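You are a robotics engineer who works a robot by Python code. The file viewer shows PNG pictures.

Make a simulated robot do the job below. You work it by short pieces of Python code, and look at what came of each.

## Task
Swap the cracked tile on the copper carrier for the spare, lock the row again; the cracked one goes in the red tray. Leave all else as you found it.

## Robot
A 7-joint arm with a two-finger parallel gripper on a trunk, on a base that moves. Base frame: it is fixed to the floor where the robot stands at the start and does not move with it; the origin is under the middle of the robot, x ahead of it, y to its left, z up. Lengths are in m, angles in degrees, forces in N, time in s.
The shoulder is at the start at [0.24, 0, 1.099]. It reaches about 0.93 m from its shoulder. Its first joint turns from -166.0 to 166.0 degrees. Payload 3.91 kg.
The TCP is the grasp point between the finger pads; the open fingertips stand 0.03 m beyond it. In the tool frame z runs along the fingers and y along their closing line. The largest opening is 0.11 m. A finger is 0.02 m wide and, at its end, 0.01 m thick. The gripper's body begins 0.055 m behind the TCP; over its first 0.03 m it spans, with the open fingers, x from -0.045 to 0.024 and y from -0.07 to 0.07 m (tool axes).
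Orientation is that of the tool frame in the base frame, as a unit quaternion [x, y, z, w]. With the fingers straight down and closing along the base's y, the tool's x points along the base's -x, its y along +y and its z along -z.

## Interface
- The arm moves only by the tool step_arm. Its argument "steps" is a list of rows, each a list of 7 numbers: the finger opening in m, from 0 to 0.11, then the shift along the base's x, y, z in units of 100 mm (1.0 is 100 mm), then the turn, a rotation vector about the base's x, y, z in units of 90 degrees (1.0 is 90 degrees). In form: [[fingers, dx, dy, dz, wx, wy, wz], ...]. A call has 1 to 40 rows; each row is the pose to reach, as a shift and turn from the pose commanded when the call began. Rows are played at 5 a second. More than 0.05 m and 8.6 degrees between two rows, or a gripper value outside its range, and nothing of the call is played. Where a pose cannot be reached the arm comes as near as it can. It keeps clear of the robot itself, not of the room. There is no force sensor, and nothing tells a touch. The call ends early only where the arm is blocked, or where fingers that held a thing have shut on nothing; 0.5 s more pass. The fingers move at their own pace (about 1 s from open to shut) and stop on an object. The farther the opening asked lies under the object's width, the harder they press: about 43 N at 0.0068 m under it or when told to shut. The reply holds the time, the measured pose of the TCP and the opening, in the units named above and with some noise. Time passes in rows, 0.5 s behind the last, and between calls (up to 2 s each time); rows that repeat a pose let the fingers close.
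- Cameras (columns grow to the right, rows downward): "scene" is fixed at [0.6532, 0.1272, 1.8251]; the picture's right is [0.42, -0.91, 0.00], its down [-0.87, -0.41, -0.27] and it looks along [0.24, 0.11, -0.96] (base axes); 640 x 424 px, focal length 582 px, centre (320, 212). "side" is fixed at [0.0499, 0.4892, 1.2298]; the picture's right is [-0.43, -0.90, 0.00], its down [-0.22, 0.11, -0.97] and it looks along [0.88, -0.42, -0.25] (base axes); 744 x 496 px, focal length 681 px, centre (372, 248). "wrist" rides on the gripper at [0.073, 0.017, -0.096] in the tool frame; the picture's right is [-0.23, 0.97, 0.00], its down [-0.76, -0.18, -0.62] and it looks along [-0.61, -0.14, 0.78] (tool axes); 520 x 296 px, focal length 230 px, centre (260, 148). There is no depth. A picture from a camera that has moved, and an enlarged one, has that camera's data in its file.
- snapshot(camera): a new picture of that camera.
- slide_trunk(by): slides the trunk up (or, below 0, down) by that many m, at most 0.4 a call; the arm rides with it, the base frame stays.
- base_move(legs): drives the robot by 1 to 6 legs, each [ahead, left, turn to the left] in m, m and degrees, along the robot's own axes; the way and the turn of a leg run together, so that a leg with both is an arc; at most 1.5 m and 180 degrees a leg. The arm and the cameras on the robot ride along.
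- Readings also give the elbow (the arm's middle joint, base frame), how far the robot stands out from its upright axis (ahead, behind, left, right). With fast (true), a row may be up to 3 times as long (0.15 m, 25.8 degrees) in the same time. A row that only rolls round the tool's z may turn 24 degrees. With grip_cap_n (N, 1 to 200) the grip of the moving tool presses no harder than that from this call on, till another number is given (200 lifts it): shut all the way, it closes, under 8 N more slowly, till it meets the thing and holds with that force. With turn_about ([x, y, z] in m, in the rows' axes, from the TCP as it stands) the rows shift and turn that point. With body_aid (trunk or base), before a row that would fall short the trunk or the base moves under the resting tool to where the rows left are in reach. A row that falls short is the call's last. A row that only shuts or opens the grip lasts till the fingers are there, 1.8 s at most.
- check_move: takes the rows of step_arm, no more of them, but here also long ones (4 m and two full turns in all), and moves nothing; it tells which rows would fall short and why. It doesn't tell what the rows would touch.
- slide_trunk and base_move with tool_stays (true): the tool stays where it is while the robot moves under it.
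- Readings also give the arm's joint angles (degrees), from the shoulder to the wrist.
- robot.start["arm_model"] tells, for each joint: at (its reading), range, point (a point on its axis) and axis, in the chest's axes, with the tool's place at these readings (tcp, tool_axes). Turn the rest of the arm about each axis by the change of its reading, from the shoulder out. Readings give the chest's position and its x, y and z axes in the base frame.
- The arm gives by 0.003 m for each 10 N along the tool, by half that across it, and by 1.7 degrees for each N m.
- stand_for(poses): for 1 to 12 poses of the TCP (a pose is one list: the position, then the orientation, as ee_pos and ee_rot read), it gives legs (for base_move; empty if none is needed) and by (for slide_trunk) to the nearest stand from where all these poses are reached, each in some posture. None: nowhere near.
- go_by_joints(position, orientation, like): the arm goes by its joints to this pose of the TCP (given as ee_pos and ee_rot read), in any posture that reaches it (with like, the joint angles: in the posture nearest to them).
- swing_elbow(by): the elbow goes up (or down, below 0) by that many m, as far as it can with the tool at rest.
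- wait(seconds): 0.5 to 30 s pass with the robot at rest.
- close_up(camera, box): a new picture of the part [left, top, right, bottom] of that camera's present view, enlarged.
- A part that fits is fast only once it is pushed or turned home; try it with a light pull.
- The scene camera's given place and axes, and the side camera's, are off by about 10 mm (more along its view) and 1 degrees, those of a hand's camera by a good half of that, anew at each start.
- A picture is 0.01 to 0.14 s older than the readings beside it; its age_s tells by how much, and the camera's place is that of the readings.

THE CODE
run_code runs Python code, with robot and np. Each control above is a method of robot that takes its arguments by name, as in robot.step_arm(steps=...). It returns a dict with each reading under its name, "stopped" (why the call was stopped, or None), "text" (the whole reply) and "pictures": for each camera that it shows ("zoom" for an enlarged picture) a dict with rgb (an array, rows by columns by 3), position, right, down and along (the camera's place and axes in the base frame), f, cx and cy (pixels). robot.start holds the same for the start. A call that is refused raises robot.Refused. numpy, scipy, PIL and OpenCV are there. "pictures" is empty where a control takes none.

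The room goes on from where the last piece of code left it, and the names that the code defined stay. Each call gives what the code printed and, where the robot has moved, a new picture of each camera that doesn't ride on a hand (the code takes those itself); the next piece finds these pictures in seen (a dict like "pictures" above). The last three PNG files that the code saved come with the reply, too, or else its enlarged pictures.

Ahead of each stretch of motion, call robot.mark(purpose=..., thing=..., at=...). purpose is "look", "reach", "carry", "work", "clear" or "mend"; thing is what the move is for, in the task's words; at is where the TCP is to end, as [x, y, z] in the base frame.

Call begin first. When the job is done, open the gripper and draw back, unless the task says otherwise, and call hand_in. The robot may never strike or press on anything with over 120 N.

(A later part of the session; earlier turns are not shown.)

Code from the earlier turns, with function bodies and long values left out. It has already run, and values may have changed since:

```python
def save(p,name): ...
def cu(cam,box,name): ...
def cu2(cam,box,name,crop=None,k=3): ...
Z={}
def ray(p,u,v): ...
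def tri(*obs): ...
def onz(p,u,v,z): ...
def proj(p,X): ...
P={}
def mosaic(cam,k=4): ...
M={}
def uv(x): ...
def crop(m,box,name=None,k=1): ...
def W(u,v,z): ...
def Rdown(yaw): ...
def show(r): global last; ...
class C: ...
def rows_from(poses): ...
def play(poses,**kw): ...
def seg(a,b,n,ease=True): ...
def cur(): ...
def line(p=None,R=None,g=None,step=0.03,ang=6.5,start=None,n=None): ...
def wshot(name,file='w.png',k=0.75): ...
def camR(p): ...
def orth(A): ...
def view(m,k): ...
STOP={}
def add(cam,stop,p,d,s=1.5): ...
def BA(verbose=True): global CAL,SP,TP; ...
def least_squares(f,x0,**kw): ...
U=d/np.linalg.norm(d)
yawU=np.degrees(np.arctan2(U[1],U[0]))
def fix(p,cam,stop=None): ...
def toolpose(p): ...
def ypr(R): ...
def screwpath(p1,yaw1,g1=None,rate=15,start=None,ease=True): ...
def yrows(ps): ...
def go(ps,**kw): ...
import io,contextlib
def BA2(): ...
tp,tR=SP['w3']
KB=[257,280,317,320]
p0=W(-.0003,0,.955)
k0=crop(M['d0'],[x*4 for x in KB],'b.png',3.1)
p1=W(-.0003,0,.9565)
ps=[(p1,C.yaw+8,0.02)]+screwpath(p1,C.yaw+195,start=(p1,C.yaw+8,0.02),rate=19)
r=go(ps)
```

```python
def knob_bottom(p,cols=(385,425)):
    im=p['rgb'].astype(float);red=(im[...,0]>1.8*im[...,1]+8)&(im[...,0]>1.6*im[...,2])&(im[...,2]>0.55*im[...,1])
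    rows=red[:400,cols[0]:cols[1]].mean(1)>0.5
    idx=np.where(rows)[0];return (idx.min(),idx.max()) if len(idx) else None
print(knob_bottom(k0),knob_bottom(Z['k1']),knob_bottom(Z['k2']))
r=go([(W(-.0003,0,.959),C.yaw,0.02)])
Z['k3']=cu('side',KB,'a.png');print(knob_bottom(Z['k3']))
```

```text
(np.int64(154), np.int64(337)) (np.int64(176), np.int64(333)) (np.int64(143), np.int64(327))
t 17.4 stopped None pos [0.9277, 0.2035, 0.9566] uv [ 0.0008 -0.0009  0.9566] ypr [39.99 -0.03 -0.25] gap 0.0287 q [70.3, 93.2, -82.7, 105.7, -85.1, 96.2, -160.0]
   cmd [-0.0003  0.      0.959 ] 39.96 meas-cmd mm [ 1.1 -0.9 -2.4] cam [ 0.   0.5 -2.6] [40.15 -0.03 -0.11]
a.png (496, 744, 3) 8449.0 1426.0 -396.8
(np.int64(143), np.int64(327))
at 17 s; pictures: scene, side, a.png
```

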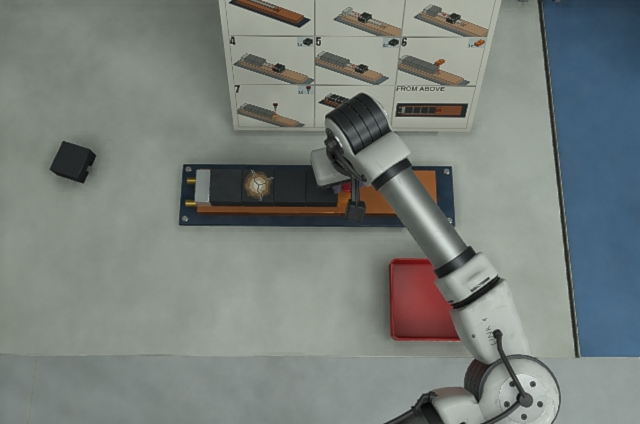

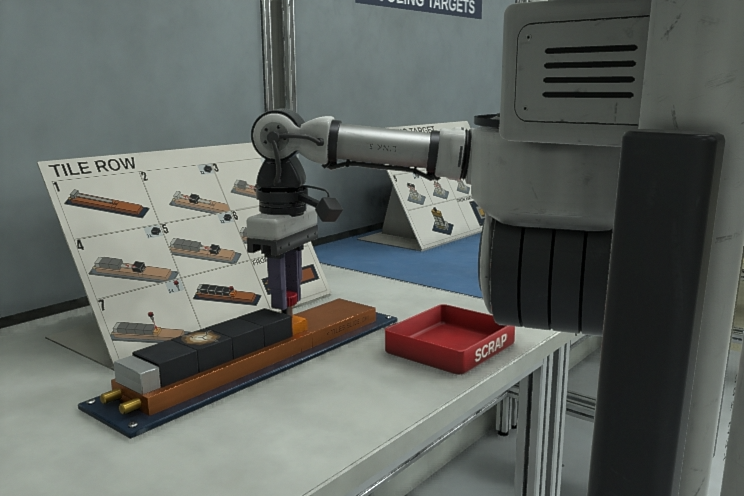

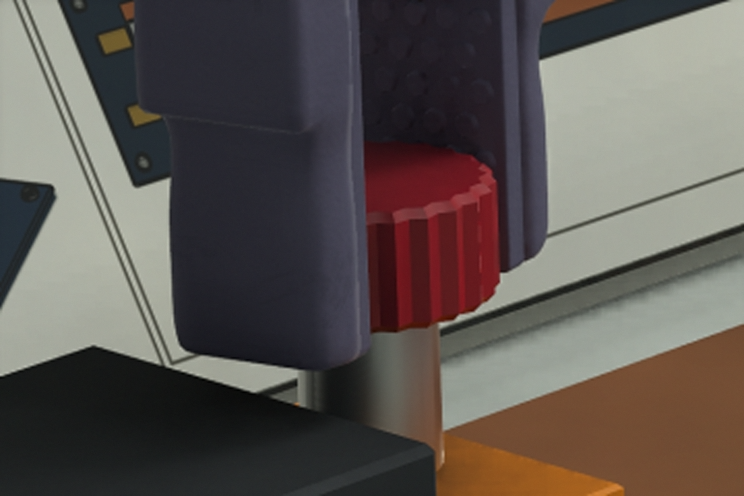

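```python
YA,YB=yawU-213,yawU+107   # stroke ends
def rollrows(p,y0,y1,g_,first=8):
    s=np.sign(y1-y0);ys=[y0+s*first];rest=abs(y1-y0)-first
    n=int(np.ceil((rest-10)/23.0));ys+=list(ys[0]+s*(rest-10)*np.arange(1,n+1)/n)+[y1]
    return [(p,float(y),g_) for y in ys]
rise=1.2;turned=315
def unscrew_stroke():
    global rise,turned
    pg=W(-.0003,0,.955+rise/1000);pu=pg+np.array([0,0,.003])
    ps=[(C.p.copy(),C.yaw,0.04)]+rollrows(pg,C.yaw,YA,0.04)+[(pg,YA,0.04),(pg,YA,0.02)]+rollrows(pu,YA,YB,0.02)
    r=go(ps);turned+=YB-YA
    k=cu('side',KB,'a.png');b=knob_bottom(k);new=(337-b[1])/8.4
    print('turned',turned,'rise',round(new,2),'step',round(new-rise,2),'elbow',r['elbow']);st=new-rise;rise=new
    return r,st
for i in range(2):
    r,st=unscrew_stroke()
    if r['stopped'] or st>1.8 or st<0.7 or r['elbow'][2]<1.05: break
```

```text
t 26.0 stopped None pos [0.928, 0.2041, 0.9573] uv [ 0.0004 -0.0004  0.9573] ypr [42.09 -0.21 -0.08] gap 0.028 q [70.3, 92.7, -82.4, 105.7, -85.4, 96.4, -162.1]
   cmd [-0.0003  0.      0.9592] 41.96 meas-cmd mm [ 0.7 -0.4 -1.9] cam [ 0.3 -0.2 -2.3] [42.06 -0.08  0.16]
a.png (496, 744, 3) 8449.0 1426.0 -396.8
turned 635.0 rise 2.5 step 1.3 elbow [0.718, -0.088, 1.1213]
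t 34.5 stopped None pos [0.9276, 0.204, 0.9591] uv [ 0.0003 -0.0008  0.9591] ypr [41.84 -0.11 -0.04] gap 0.0285 q [70.3, 92.6, -82.3, 105.7, -85.4, 96.6, -161.9]
   cmd [-0.0003  0.      0.9605] 41.96 meas-cmd mm [ 0.6 -0.8 -1.4] cam [ 0.7  1.  -2.3] [41.95 -0.15  0.04]
a.png (496, 744, 3) 8449.0 1426.0 -396.8
turned 955.0 rise 3.33 step 0.83 elbow [0.718, -0.088, 1.1213]
at 34 s; pictures: scene, side, a.png
```

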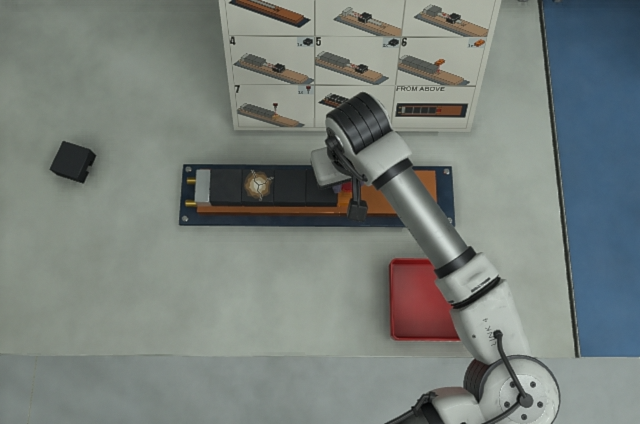

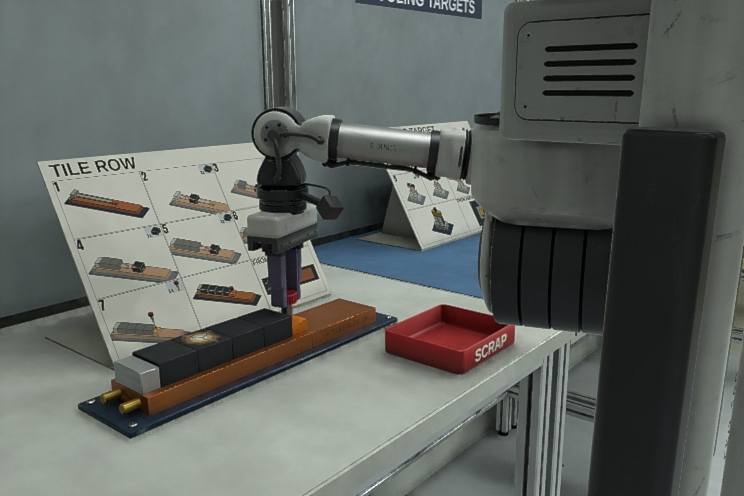

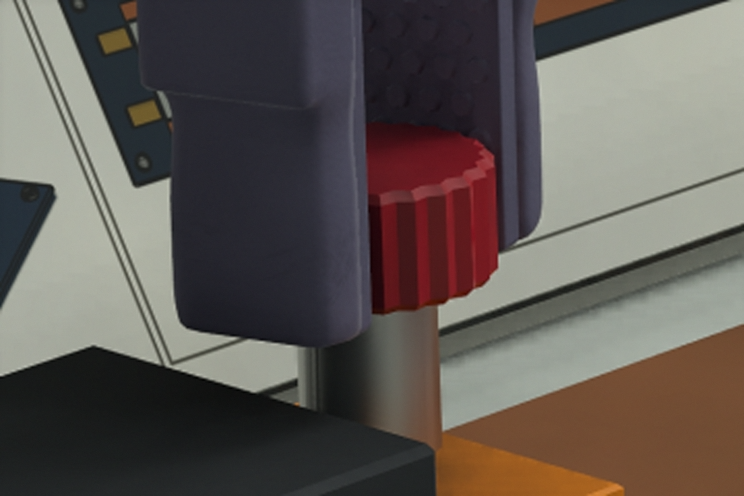

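```python
for i in range(4):
    r,st=unscrew_stroke()
    ex=rise-turned/360*1.25;print('excess',round(ex,2))
    if r['stopped'] or abs(ex)>0.5 or r['elbow'][2]<1.05: break
```

```text
t 43.1 stopped None pos [0.9292, 0.2035, 0.9599] uv [0.0014 0.0005 0.9599] ypr [41.84 -0.21 -0.08] gap 0.0282 q [70.3, 92.2, -81.8, 105.7, -85.8, 97.2, -161.8]
   cmd [-0.0003  0.      0.9613] 41.96 meas-cmd mm [ 1.7  0.5 -1.4] cam [ 0.4  1.1 -1.4] [41.91 -0.11 -0.14]
a.png (496, 744, 3) 8449.0 1426.0 -396.8
turned 1275.0 rise 4.52 step 1.19 elbow [0.7168, -0.0866, 1.1196]
excess 0.1
t 51.8 stopped None pos [0.9286, 0.2048, 0.9617] uv [-0.      0.0005  0.9617] ypr [42.09  0.07  0.15] gap 0.0279 q [70.0, 92.1, -81.4, 105.4, -85.5, 97.7, -162.0]
   cmd [-0.0003  0.      0.9625] 41.96 meas-cmd mm [ 0.3  0.5 -0.8] cam [ 0.2  0.2 -0. ] [42.09 -0.03  0.15]
a.png (496, 744, 3) 8449.0 1426.0 -396.8
turned 1595.0 rise 7.74 step 3.21 elbow [0.7202, -0.0868, 1.1175]
excess 2.2
at 52 s; pictures: scene, side, a.png
```

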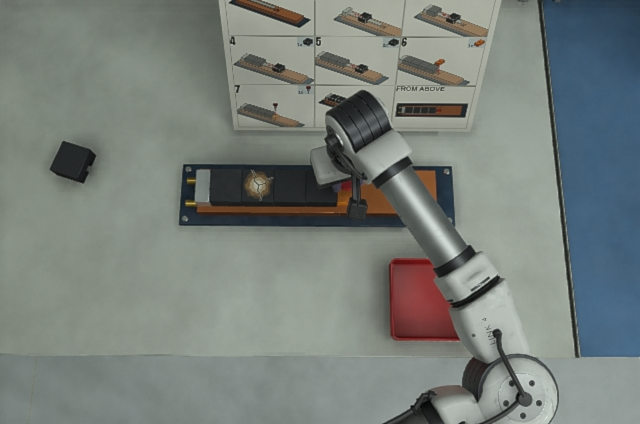

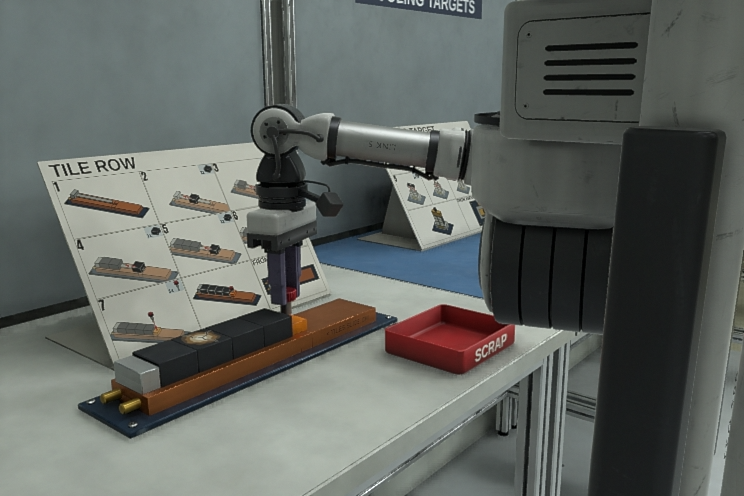

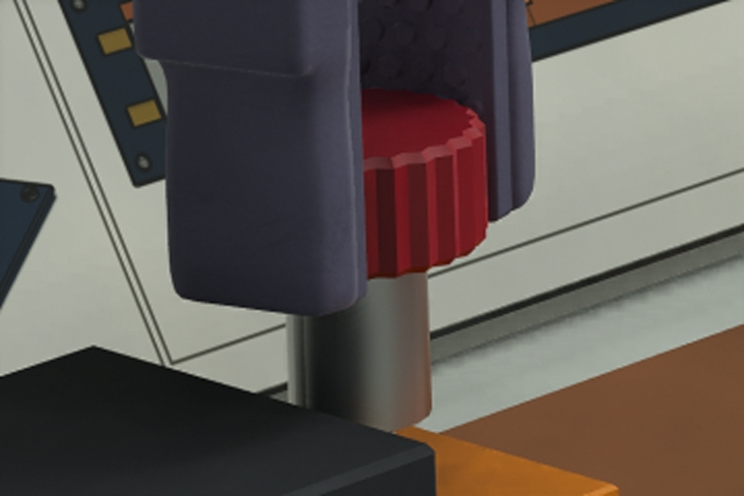

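```python
robot.mark(purpose='reach',thing="orange lock block with its loose screw",at=[float(x) for x in W(0,0,.9235)])
pl=W(0,0,.9602)
ps=[(pl,C.yaw,0.02),(pl,C.yaw,0.045)]+rollrows(pl,C.yaw,yawU,0.07)
r=go(ps)
k=cu('side',KB,'a.png');print(knob_bottom(k))
wshot('w4')
```

```text
t 54.2 stopped None pos [0.928, 0.2042, 0.9601] uv [ 0.0003 -0.0003  0.9601] ypr [-65.09   0.     0.  ] gap 0.07 q [70.4, 94.6, -83.7, 105.5, -83.9, 94.8, -55.0]
   cmd [0.     0.     0.9602] -65.04 meas-cmd mm [ 0.3 -0.3 -0.1] cam [ 0.5  0.7 -0.9] [-65.19  -0.03   0.04]
a.png (496, 744, 3) 8449.0 1426.0 -396.8
(np.int64(113), np.int64(296))
at 54 s; pictures: scene, side, a.png, w.png
```

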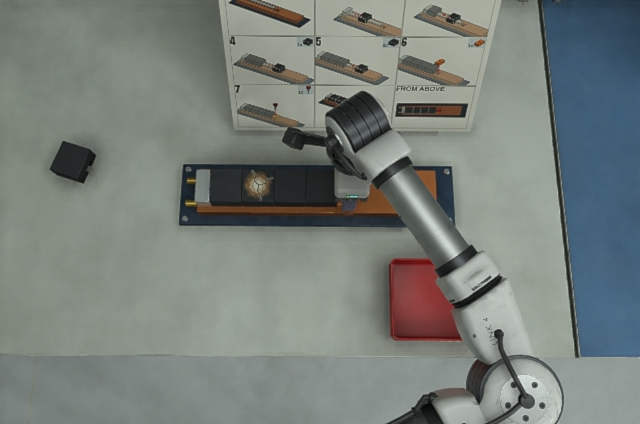

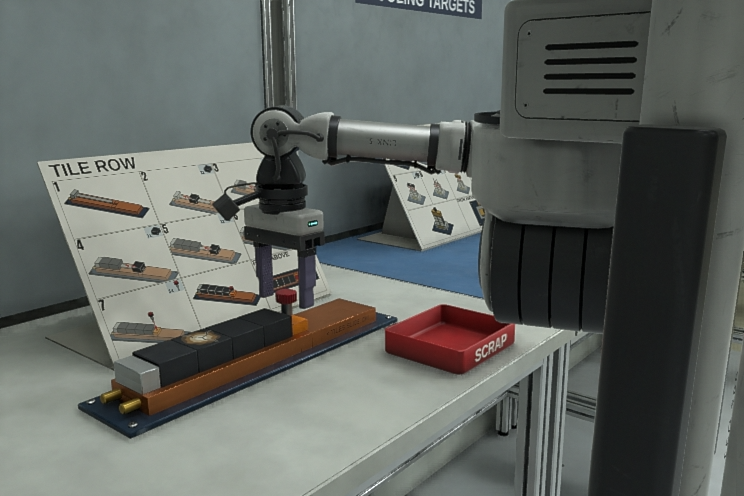

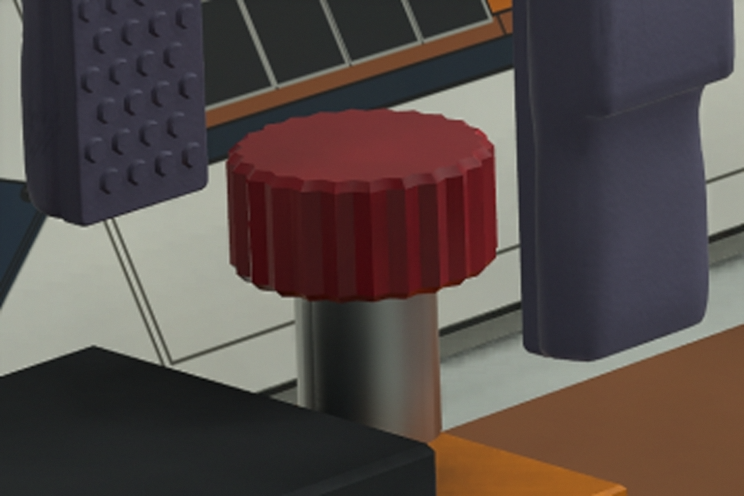

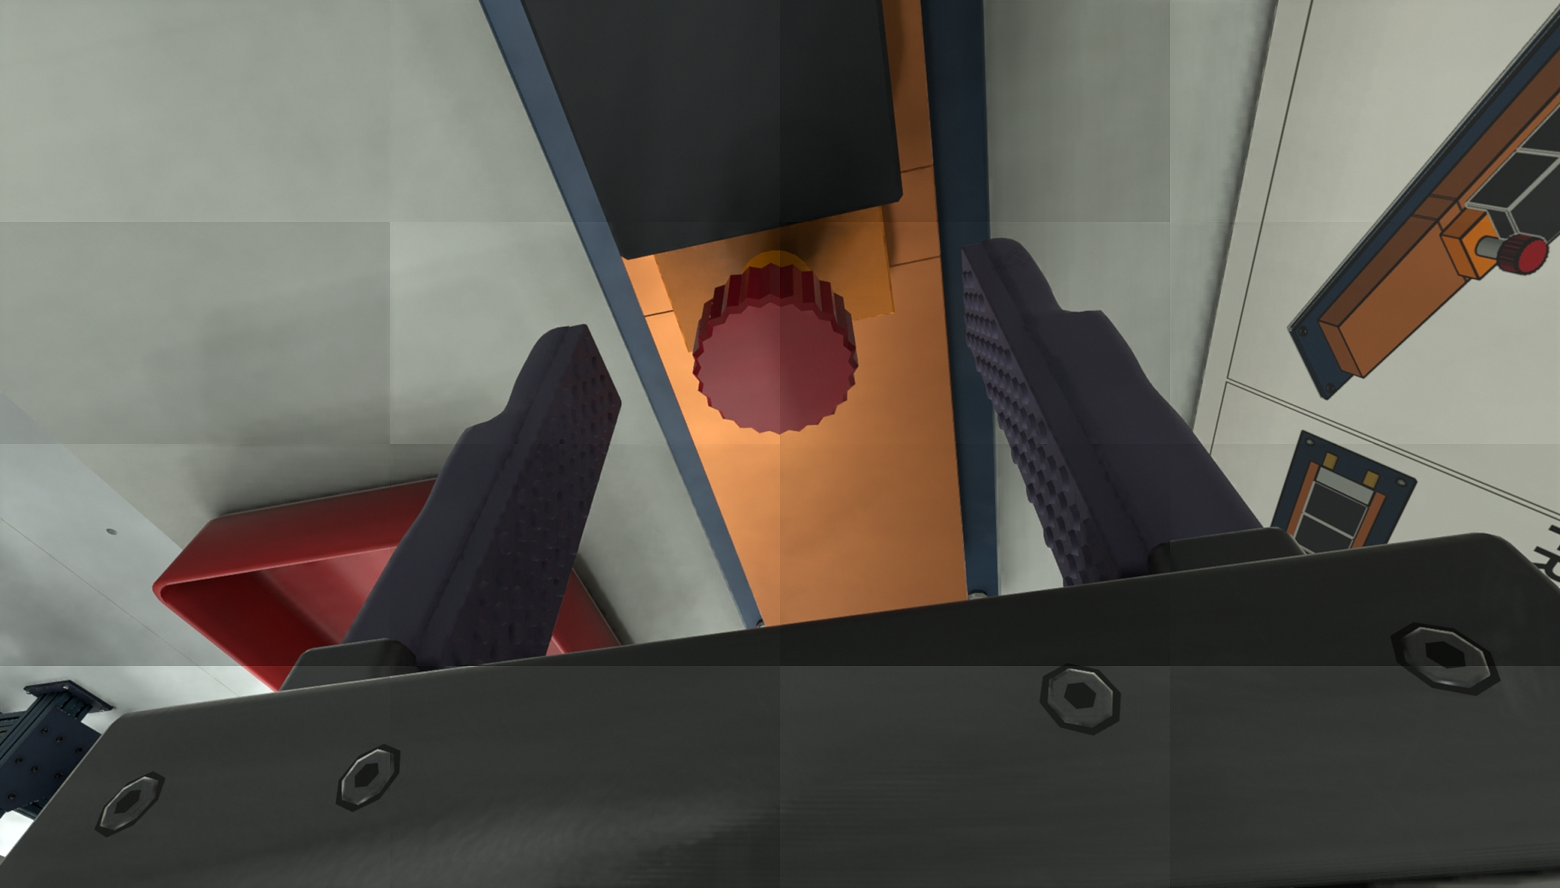

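```python
def lin(p1,yaw1=None,g1=None,step=0.03,start=None,ease=True,n=None):
    p0,y0,g0=start or (C.p.copy(),C.yaw,C.g)
    p1=np.array(p1,float);yaw1=y0 if yaw1 is None else yaw1;g1=g0 if g1 is None else g1
    if n is None: n=int(max(1,np.ceil(np.linalg.norm(p1-p0)/step),np.ceil(abs(yaw1-y0)/6.7)))
    out=[]
    for i in range(1,n+1):
        s=i/n
        if ease: s=0.5*s+0.5*(3*s*s-2*s**3)
        out.append((p0+(p1-p0)*s,y0+(yaw1-y0)*s,g0+(g1-g0)*s))
    return out
STOP['w4']=M['w4']['r']
add('wrist','w4',view(M['w4'],.75),{'seam2F':(644,316),'seam2B':(940,256),'seam1B':(933,165),'T:p+-':(585,324,2),'T:p--':(622,402,2),'T:p++':(961,248,2)})
pk=W(0,0,.9235)
ps=lin(pk,step=.012)+[(pk,yawU,0.04)]
r=go(ps)
WB=[173,60,347,159]
Z['blk0']=cu('wrist',WB,'b.png')
robot.mark(purpose='carry',thing="orange lock block with its loose screw",at=[float(x) for x in W(-.03,-.125,.90)])
r=go(lin(W(0,0,.9325),step=.003))
k=cu('side',[250,285,340,345],'a.png')
Z['blk1']=cu('wrist',WB,'c.png')
```

```text
t 56.4 stopped None pos [0.9278, 0.205, 0.9234] uv [-0.0005 -0.0002  0.9234] ypr [-65.09   0.     0.  ] gap 0.0489 q [70.6, 92.2, -87.2, 106.2, -87.1, 92.2, -54.9]
   cmd [0.     0.     0.9235] -65.04 meas-cmd mm [-0.5 -0.2 -0.1] cam [-0.2  0.7  0.3] [-65.1   -0.07   0.01]
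b.png (296, 520, 3) 687.2 260.0 263.1
t 57.6 stopped None pos [0.9281, 0.2041, 0.9318] uv [ 0.0004 -0.0003  0.9318] ypr [-65.09   0.     0.  ] gap 0.0489 q [70.6, 92.5, -85.8, 106.0, -86.5, 93.4, -55.0]
   cmd [0.     0.     0.9325] -65.04 meas-cmd mm [ 0.4 -0.3 -0.7] cam [ 1.1  0.3 -0.5] [-65.19  -0.07   0.03]
a.png (496, 744, 3) 5632.7 1008.5 -305.9
c.png (296, 520, 3) 687.2 260.0 263.1
at 58 s; pictures: scene, side, b.png, a.png, c.png
```

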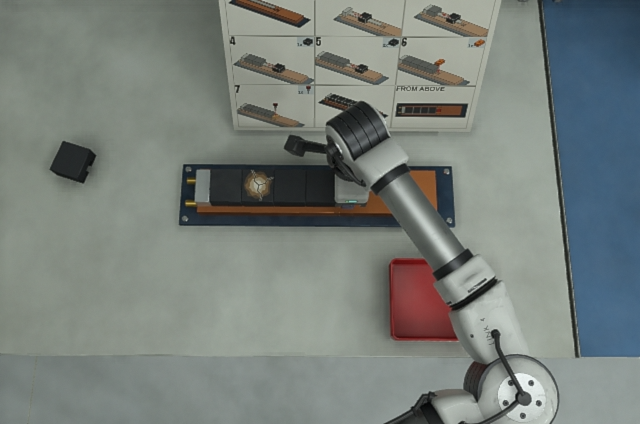

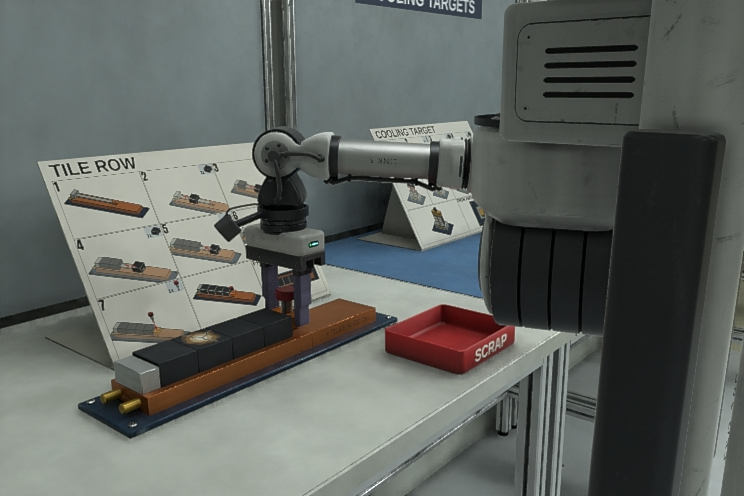

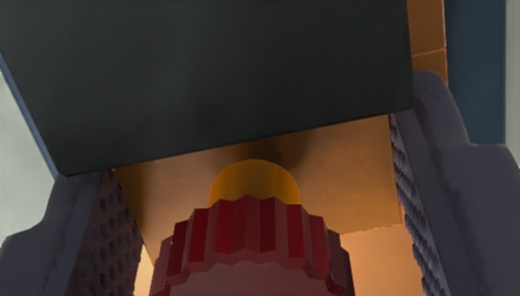

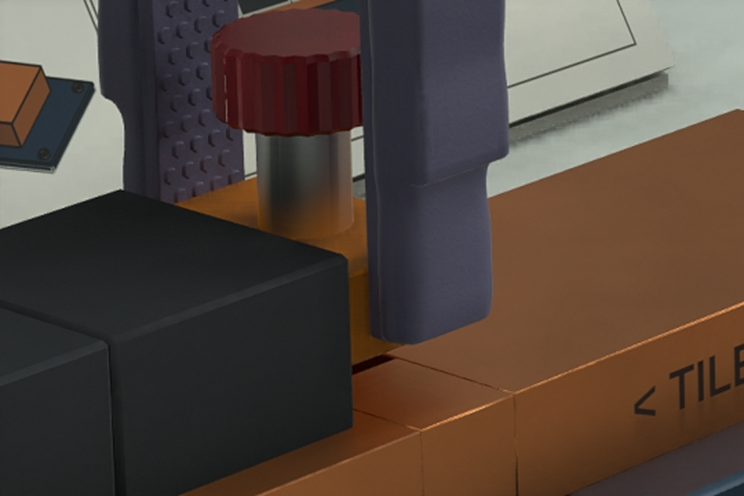

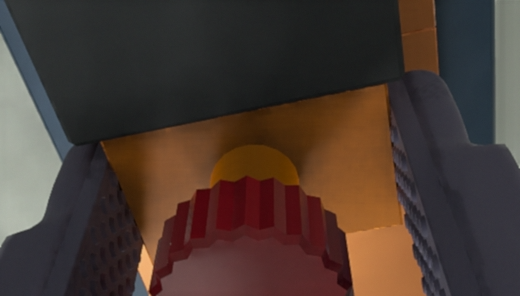

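```python
with contextlib.redirect_stdout(io.StringIO()): BA2()
print(uv((P['seam1F']+P['seam2F']+P['seam1B']+P['seam2B'])/4))
x,e=tri((fix(Z['s1'],'scene'),68,375),(fix(Z['d1'],'side'),300,489));print('plate bottom',uv(x),e)
x,e=tri((fix(Z['s1'],'scene'),173,319),(fix(Z['d1'],'side'),393,376));print('cu bottom',uv(x),e)
from scipy.interpolate import PchipInterpolator
def flow(wps,yaw1=None,g1=None,step=0.022,rad=0.03,start=None,yawspan=(0,1),gspan=(0,1)):
    """polyline with rounded corners, eased speed"""
    p0,y0,g0=start or (C.p.copy(),C.yaw,C.g)
    yaw1=y0 if yaw1 is None else yaw1;g1=g0 if g1 is None else g1
    pts=[p0]+[np.array(w,float) for w in wps];dense=[pts[0]]
    for i in range(1,len(pts)-1):
        a_,b_,c_=pts[i-1],pts[i],pts[i+1];la,lc=np.linalg.norm(a_-b_),np.linalg.norm(c_-b_)
        ra=min(rad,la/2);rc=min(rad,lc/2);A_=b_+(a_-b_)*ra/la;C_=b_+(c_-b_)*rc/lc
        for t in np.linspace(0,1,15): dense.append((1-t)**2*A_+2*t*(1-t)*b_+t*t*C_)
    dense.append(pts[-1]);dense=np.array(dense);L=np.r_[0,np.cumsum(np.linalg.norm(np.diff(dense,axis=0),axis=1))]
    n=int(max(2,np.ceil(L[-1]/step),np.ceil(abs(yaw1-y0)/6.0/(yawspan[1]-yawspan[0]))));out=[]
    for i in range(1,n+1):
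        s=i/n;s=0.25*s+0.75*(3*s*s-2*s**3)
        p=np.array([np.interp(s*L[-1],L,dense[:,j]) for j in range(3)])
        out.append((p,y0+(yaw1-y0)*np.clip((s-yawspan[0])/(yawspan[1]-yawspan[0]),0,1),g0+(g1-g0)*np.clip((s-gspan[0])/(gspan[1]-gspan[0]),0,1)))
    return out
PARK=(-.04,-.125)
ps=flow([W(0.002,0,.975),W(0,-.08,.975),W(*PARK,.96),W(*PARK,.925)],step=.015,rad=.02)
r=go(ps)
sd=fix(robot.start['pictures']['side'],'side')
def sidebox(X,w=90):
    u_,v_=proj(sd,X);return [float(u_-w/2),float(v_-w/3),float(u_+w/2),float(v_+w/3)]
Z['p1']=cu('side',sidebox(W(*PARK,.895),120),'a.png')
Z['blk2']=cu('wrist',WB,'c.png')
```

```text
[ 0.     -0.0001  0.8903]
plate bottom [-0.2834 -0.0549  0.8619] [np.float64(0.00012096900924361375), np.float64(0.00012096900924342005)]
cu bottom [-0.2492 -0.038   0.8691] [np.float64(0.00021899167932332923), np.float64(0.0002189916793233628)]
t 60.7 stopped None pos [0.7989, 0.1886, 0.9246] uv [-0.04   -0.1239  0.9246] ypr [-65.09   0.     0.  ] gap 0.0489 q [83.5, 91.2, -85.1, 131.8, -85.8, 93.0, -42.2]
   cmd [-0.04  -0.125  0.925] -65.04 meas-cmd mm [-0.   1.1 -0.4] cam [-0.7  1.8 -0.4] [-65.15   0.03   0.05]
a.png (496, 744, 3) 4224.5 609.5 -419.1
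c.png (296, 520, 3) 687.2 260.0 263.1
at 61 s; pictures: scene, side, a.png, c.png
```

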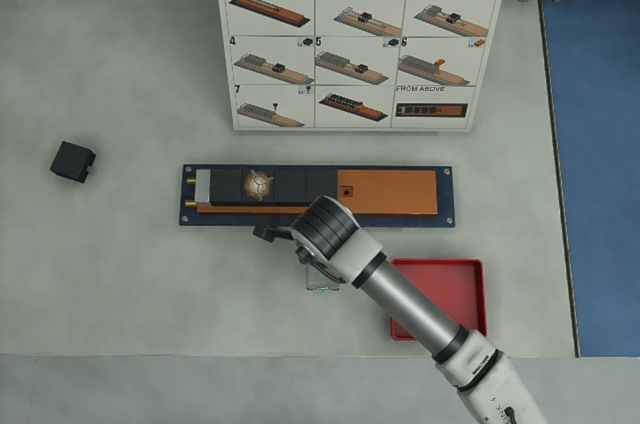

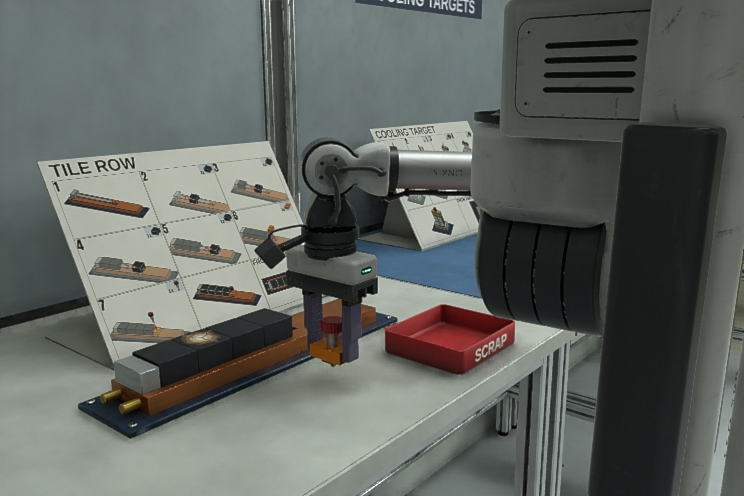

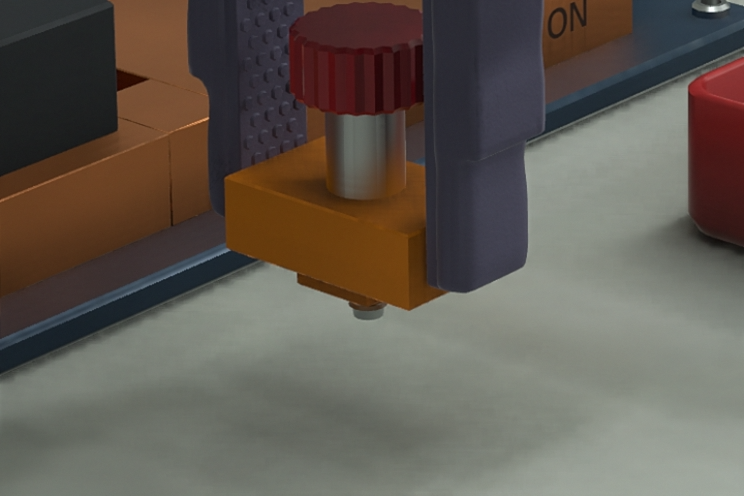

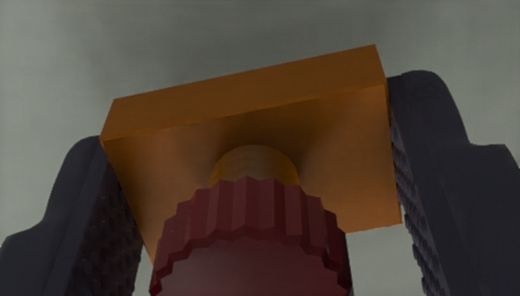

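```python
Z['pk']=cu('scene',[320,174,374,210],'b.png')
Z['p2']=cu('side',sidebox(W(*PARK,.89),54),'a.png')
def onplane(p,u_,v_,n,X0):
    o,d=ray(p,u_,v_);return o+d*((X0-o)@n)/(d@n)
f1=fix(Z['p1'],'side')
print('block bottom corners',uv(onplane(f1,226.5,247,U,W(-.055,0,0))),uv(onplane(f1,410,310,U,W(-.055,0,0))))
print('tenon',uv(onplane(f1,298,284,U,W(-.0505,0,0))),uv(onplane(f1,368,308,U,W(-.0505,0,0))))
print('tip',uv(onplane(f1,368,313,U,W(-.04,0,0))))
```

```text
b.png (424, 640, 3) 6860.1 2.0 447.6
a.png (496, 744, 3) 9387.8 898.3 -1285.5
block bottom corners [-0.055  -0.0986  0.8933] [-0.055  -0.1487  0.893 ]
tenon [-0.0505 -0.1141  0.8878] [-0.0505 -0.1333  0.8877]
tip [-0.04   -0.1235  0.8805]
at 61 s; pictures: b.png, a.png
```

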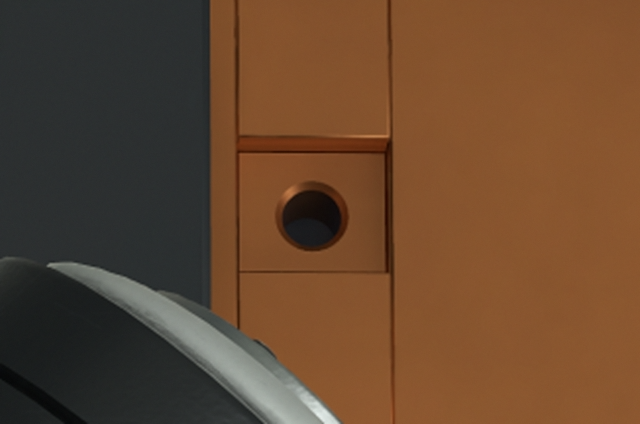

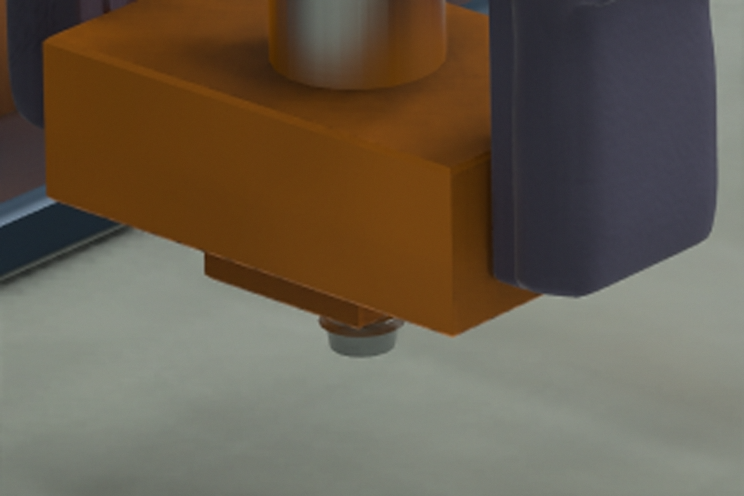

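```python
r=go(lin(W(*PARK,.8995),step=.005))
Z['p3']=cu('side',sidebox(W(*PARK,.89),120),'a.png')
Z['blk3']=cu('wrist',WB,'c.png')
```

```text
t 62.2 stopped None pos [0.7989, 0.1878, 0.8999] uv [-0.0393 -0.1243  0.8999] ypr [-65.09   0.     0.  ] gap 0.0489 q [83.7, 89.6, -89.0, 132.2, -89.6, 91.1, -42.1]
   cmd [-0.04   -0.125   0.8995] -65.04 meas-cmd mm [0.7 0.7 0.4] cam [-0.9 -0.5  0.2] [-65.21  -0.02   0.01]
a.png (496, 744, 3) 4224.5 608.8 -442.1
c.png (296, 520, 3) 687.2 260.0 263.1
at 62 s; pictures: scene, side, a.png, c.png
```

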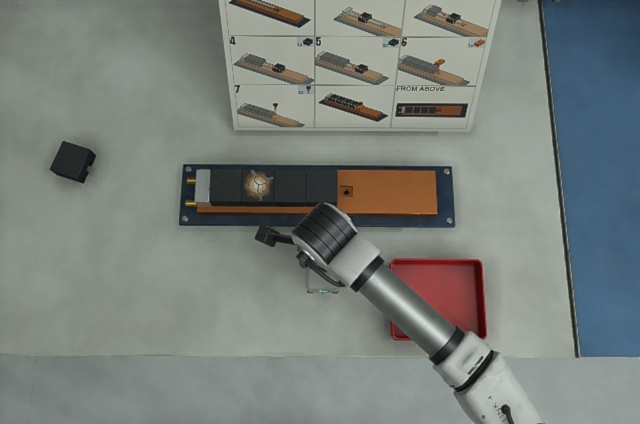

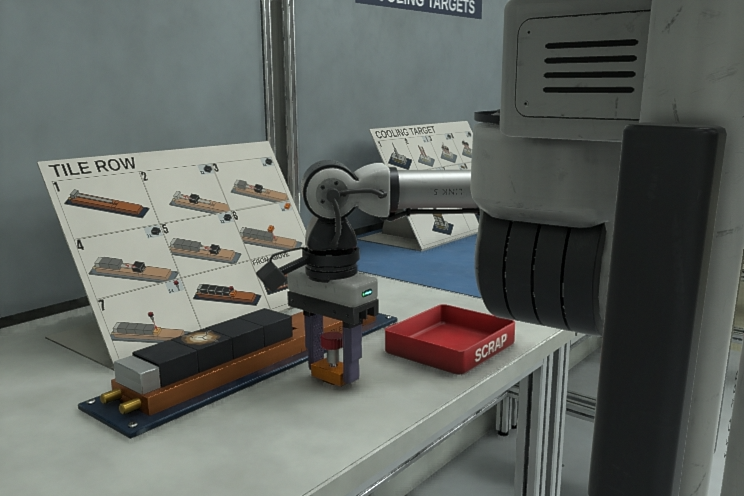

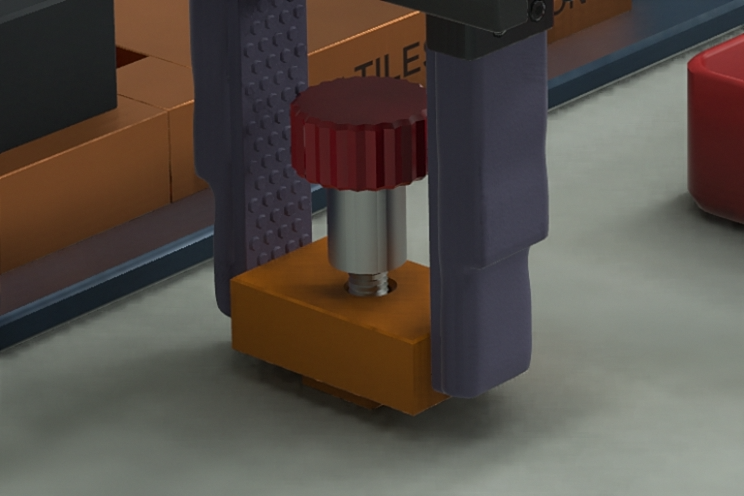

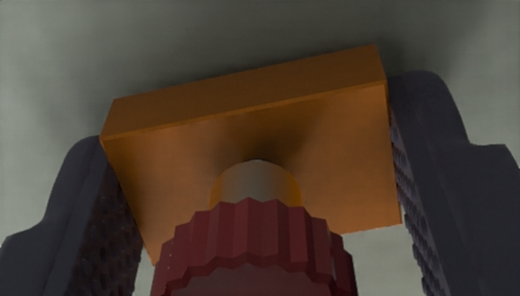

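```python
robot.mark(purpose='clear',thing="orange lock block with its loose screw",at=[float(x) for x in W(*PARK,.8995)])
r=go([(C.p.copy(),yawU,0.075)])
U2=-.146
robot.mark(purpose='reach',thing="cracked tile",at=[float(x) for x in W(U2,0,.925)])
r=go(flow([W(*PARK,.975),W(U2,0,.975),W(U2,0,.925)],step=.022,rad=.018))
cu('side',[150,280,390,440],'a.png')
wshot('w5')
```

```text
t 63.0 stopped None pos [0.7988, 0.1878, 0.9] uv [-0.0394 -0.1244  0.9   ] ypr [-65.09   0.     0.  ] gap 0.0753 q [83.7, 89.6, -89.0, 132.2, -89.6, 91.1, -42.2]
   cmd [-0.04   -0.125   0.8995] -65.04 meas-cmd mm [0.6 0.6 0.5] cam [-1.  -0.5  0.2] [-65.21  -0.02   0.02]
t 66.0 stopped None pos [0.8667, 0.3379, 0.9245] uv [-0.1468  0.0005  0.9245] ypr [-65.09   0.     0.  ] gap 0.0753 q [55.8, 94.2, -88.4, 111.4, -85.4, 90.0, -35.0]
   cmd [-0.146  0.     0.925] -65.04 meas-cmd mm [-0.8  0.5 -0.5] cam [-0.5  0.9 -0.2] [-65.14   0.01   0.06]
a.png (496, 744, 3) 2112.3 688.2 -99.2
at 66 s; pictures: scene, side, a.png, w.png
```

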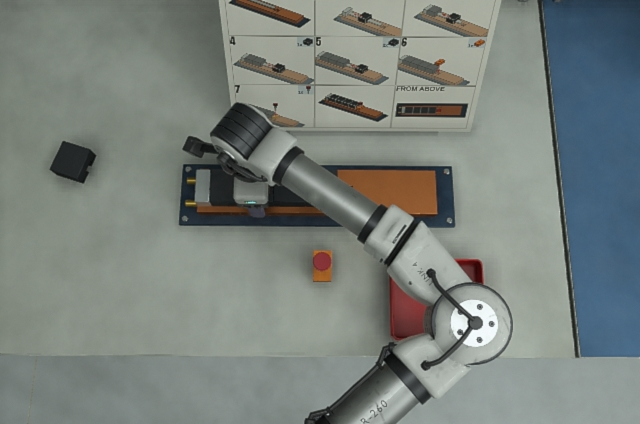

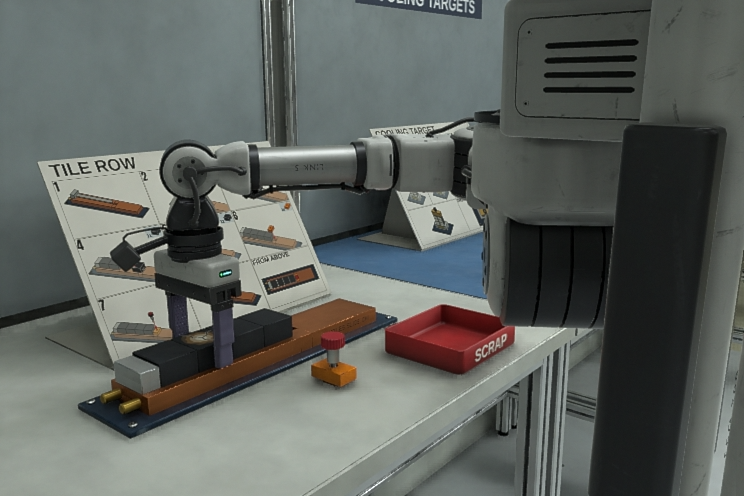

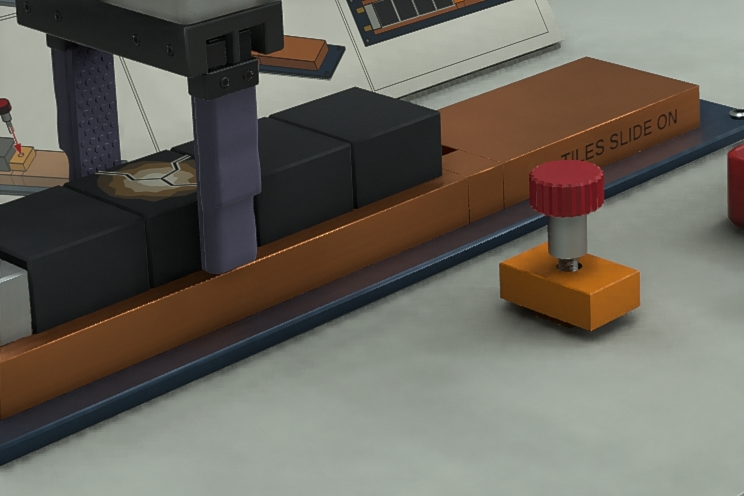

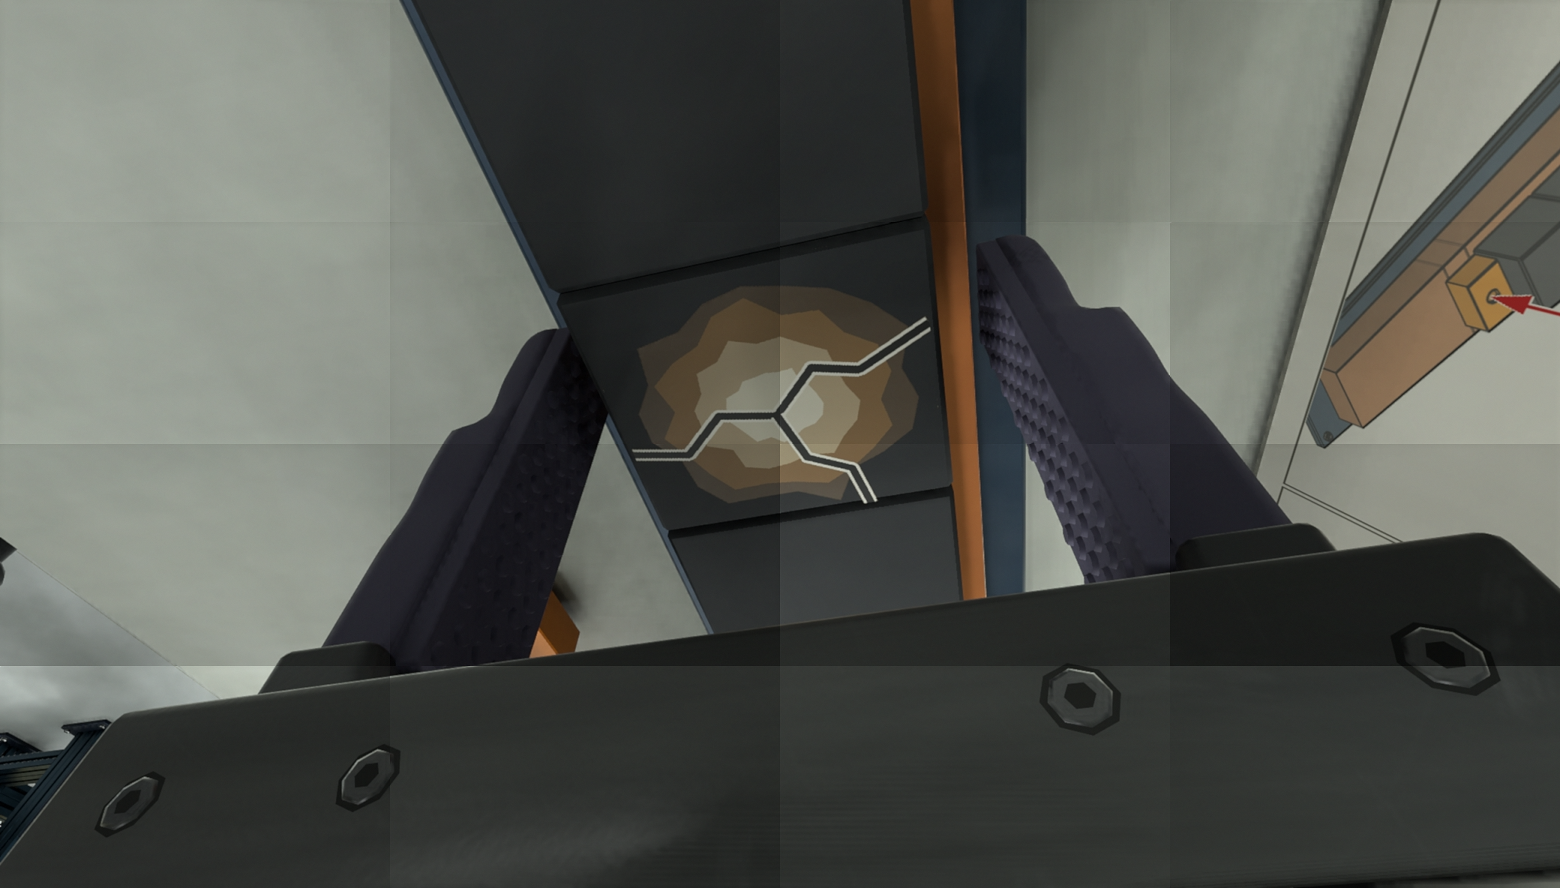

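```python
def intool(p,u_,v_,zt):
    q=fix(p,'wrist',(np.zeros(3),np.eye(3)));return onz(q,u_,v_,zt)
vw=view(M['w5'],.75)
cs=np.array([intool(vw,*c_,.9247-.9193) for c_ in [(558,293),(926,214),(951,486),(668,531)]]);print(cs,cs.mean(0))
STOP['w5']=M['w5']['r'];add('wrist','w5',vw,{'crack':(778,414)})
robot.mark(purpose='work',thing="cracked tile",at=[float(x) for x in W(.018,0,.925)])
pg=W(U2,-.0003,.925)
r=go([(pg,yawU,0.065),(pg,yawU,0.045)]+lin(W(U2+.012,-.0003,.925),start=(pg,yawU,0.045),step=.004))
c_=cu('side',[150,280,390,440],'a.png')
```

```text
[[ 0.0273 -0.0274  0.0054]
 [ 0.0274  0.0271  0.0054]
 [-0.0249  0.0273  0.0054]
 [-0.0251 -0.0276  0.0054]] [ 0.0012 -0.0001  0.0054]
t 69.0 stopped None pos [0.8722, 0.3244, 0.9259] uv [-0.1322 -0.0002  0.9259] ypr [-65.09   0.     0.  ] gap 0.0556 q [57.5, 94.0, -87.9, 111.5, -85.5, 90.5, -36.6]
   cmd [-0.134  -0.0003  0.925 ] -65.04 meas-cmd mm [1.8 0.1 0.9] cam [ 1.4 -1.2  1. ] [-65.14  -0.11   0.03]
a.png (496, 744, 3) 2112.3 688.2 -99.2
at 69 s; pictures: scene, side, a.png
```

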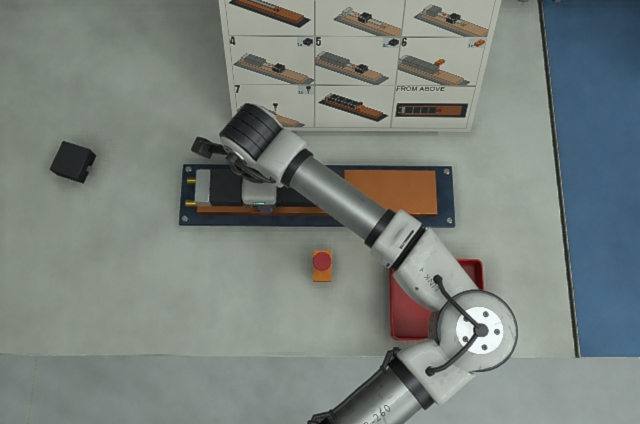

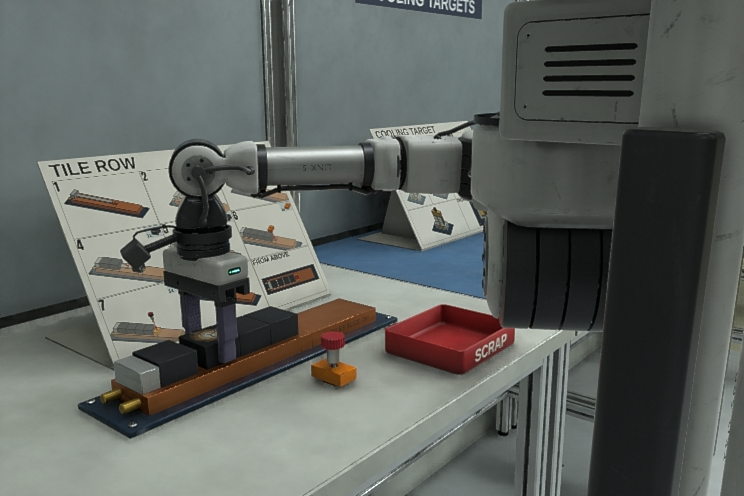

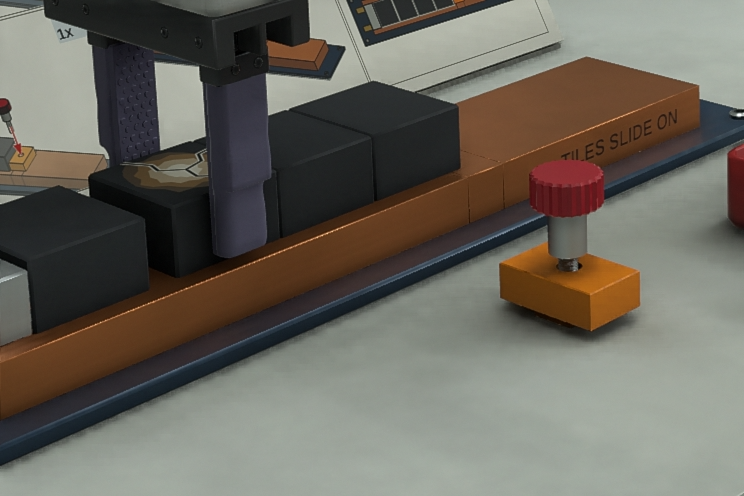

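```python
r=go(flow([W(.021,0,.925)],step=.009))
c_=cu('side',[200,260,410,400],'a.png')
wshot('w6')
```

```text
t 72.9 stopped None pos [0.9367, 0.1844, 0.9263] uv [ 0.0219 -0.0008  0.9263] ypr [-65.09   0.     0.  ] gap 0.0556 q [72.4, 93.8, -88.1, 104.7, -85.8, 91.0, -58.2]
   cmd [ 0.021 -0.     0.925] -65.04 meas-cmd mm [ 0.9 -0.8  1.3] cam [1.9 0.6 0.7] [-65.12  -0.02  -0.05]
a.png (496, 744, 3) 2414.0 609.4 -42.5
at 73 s; pictures: scene, side, a.png, w.png
```

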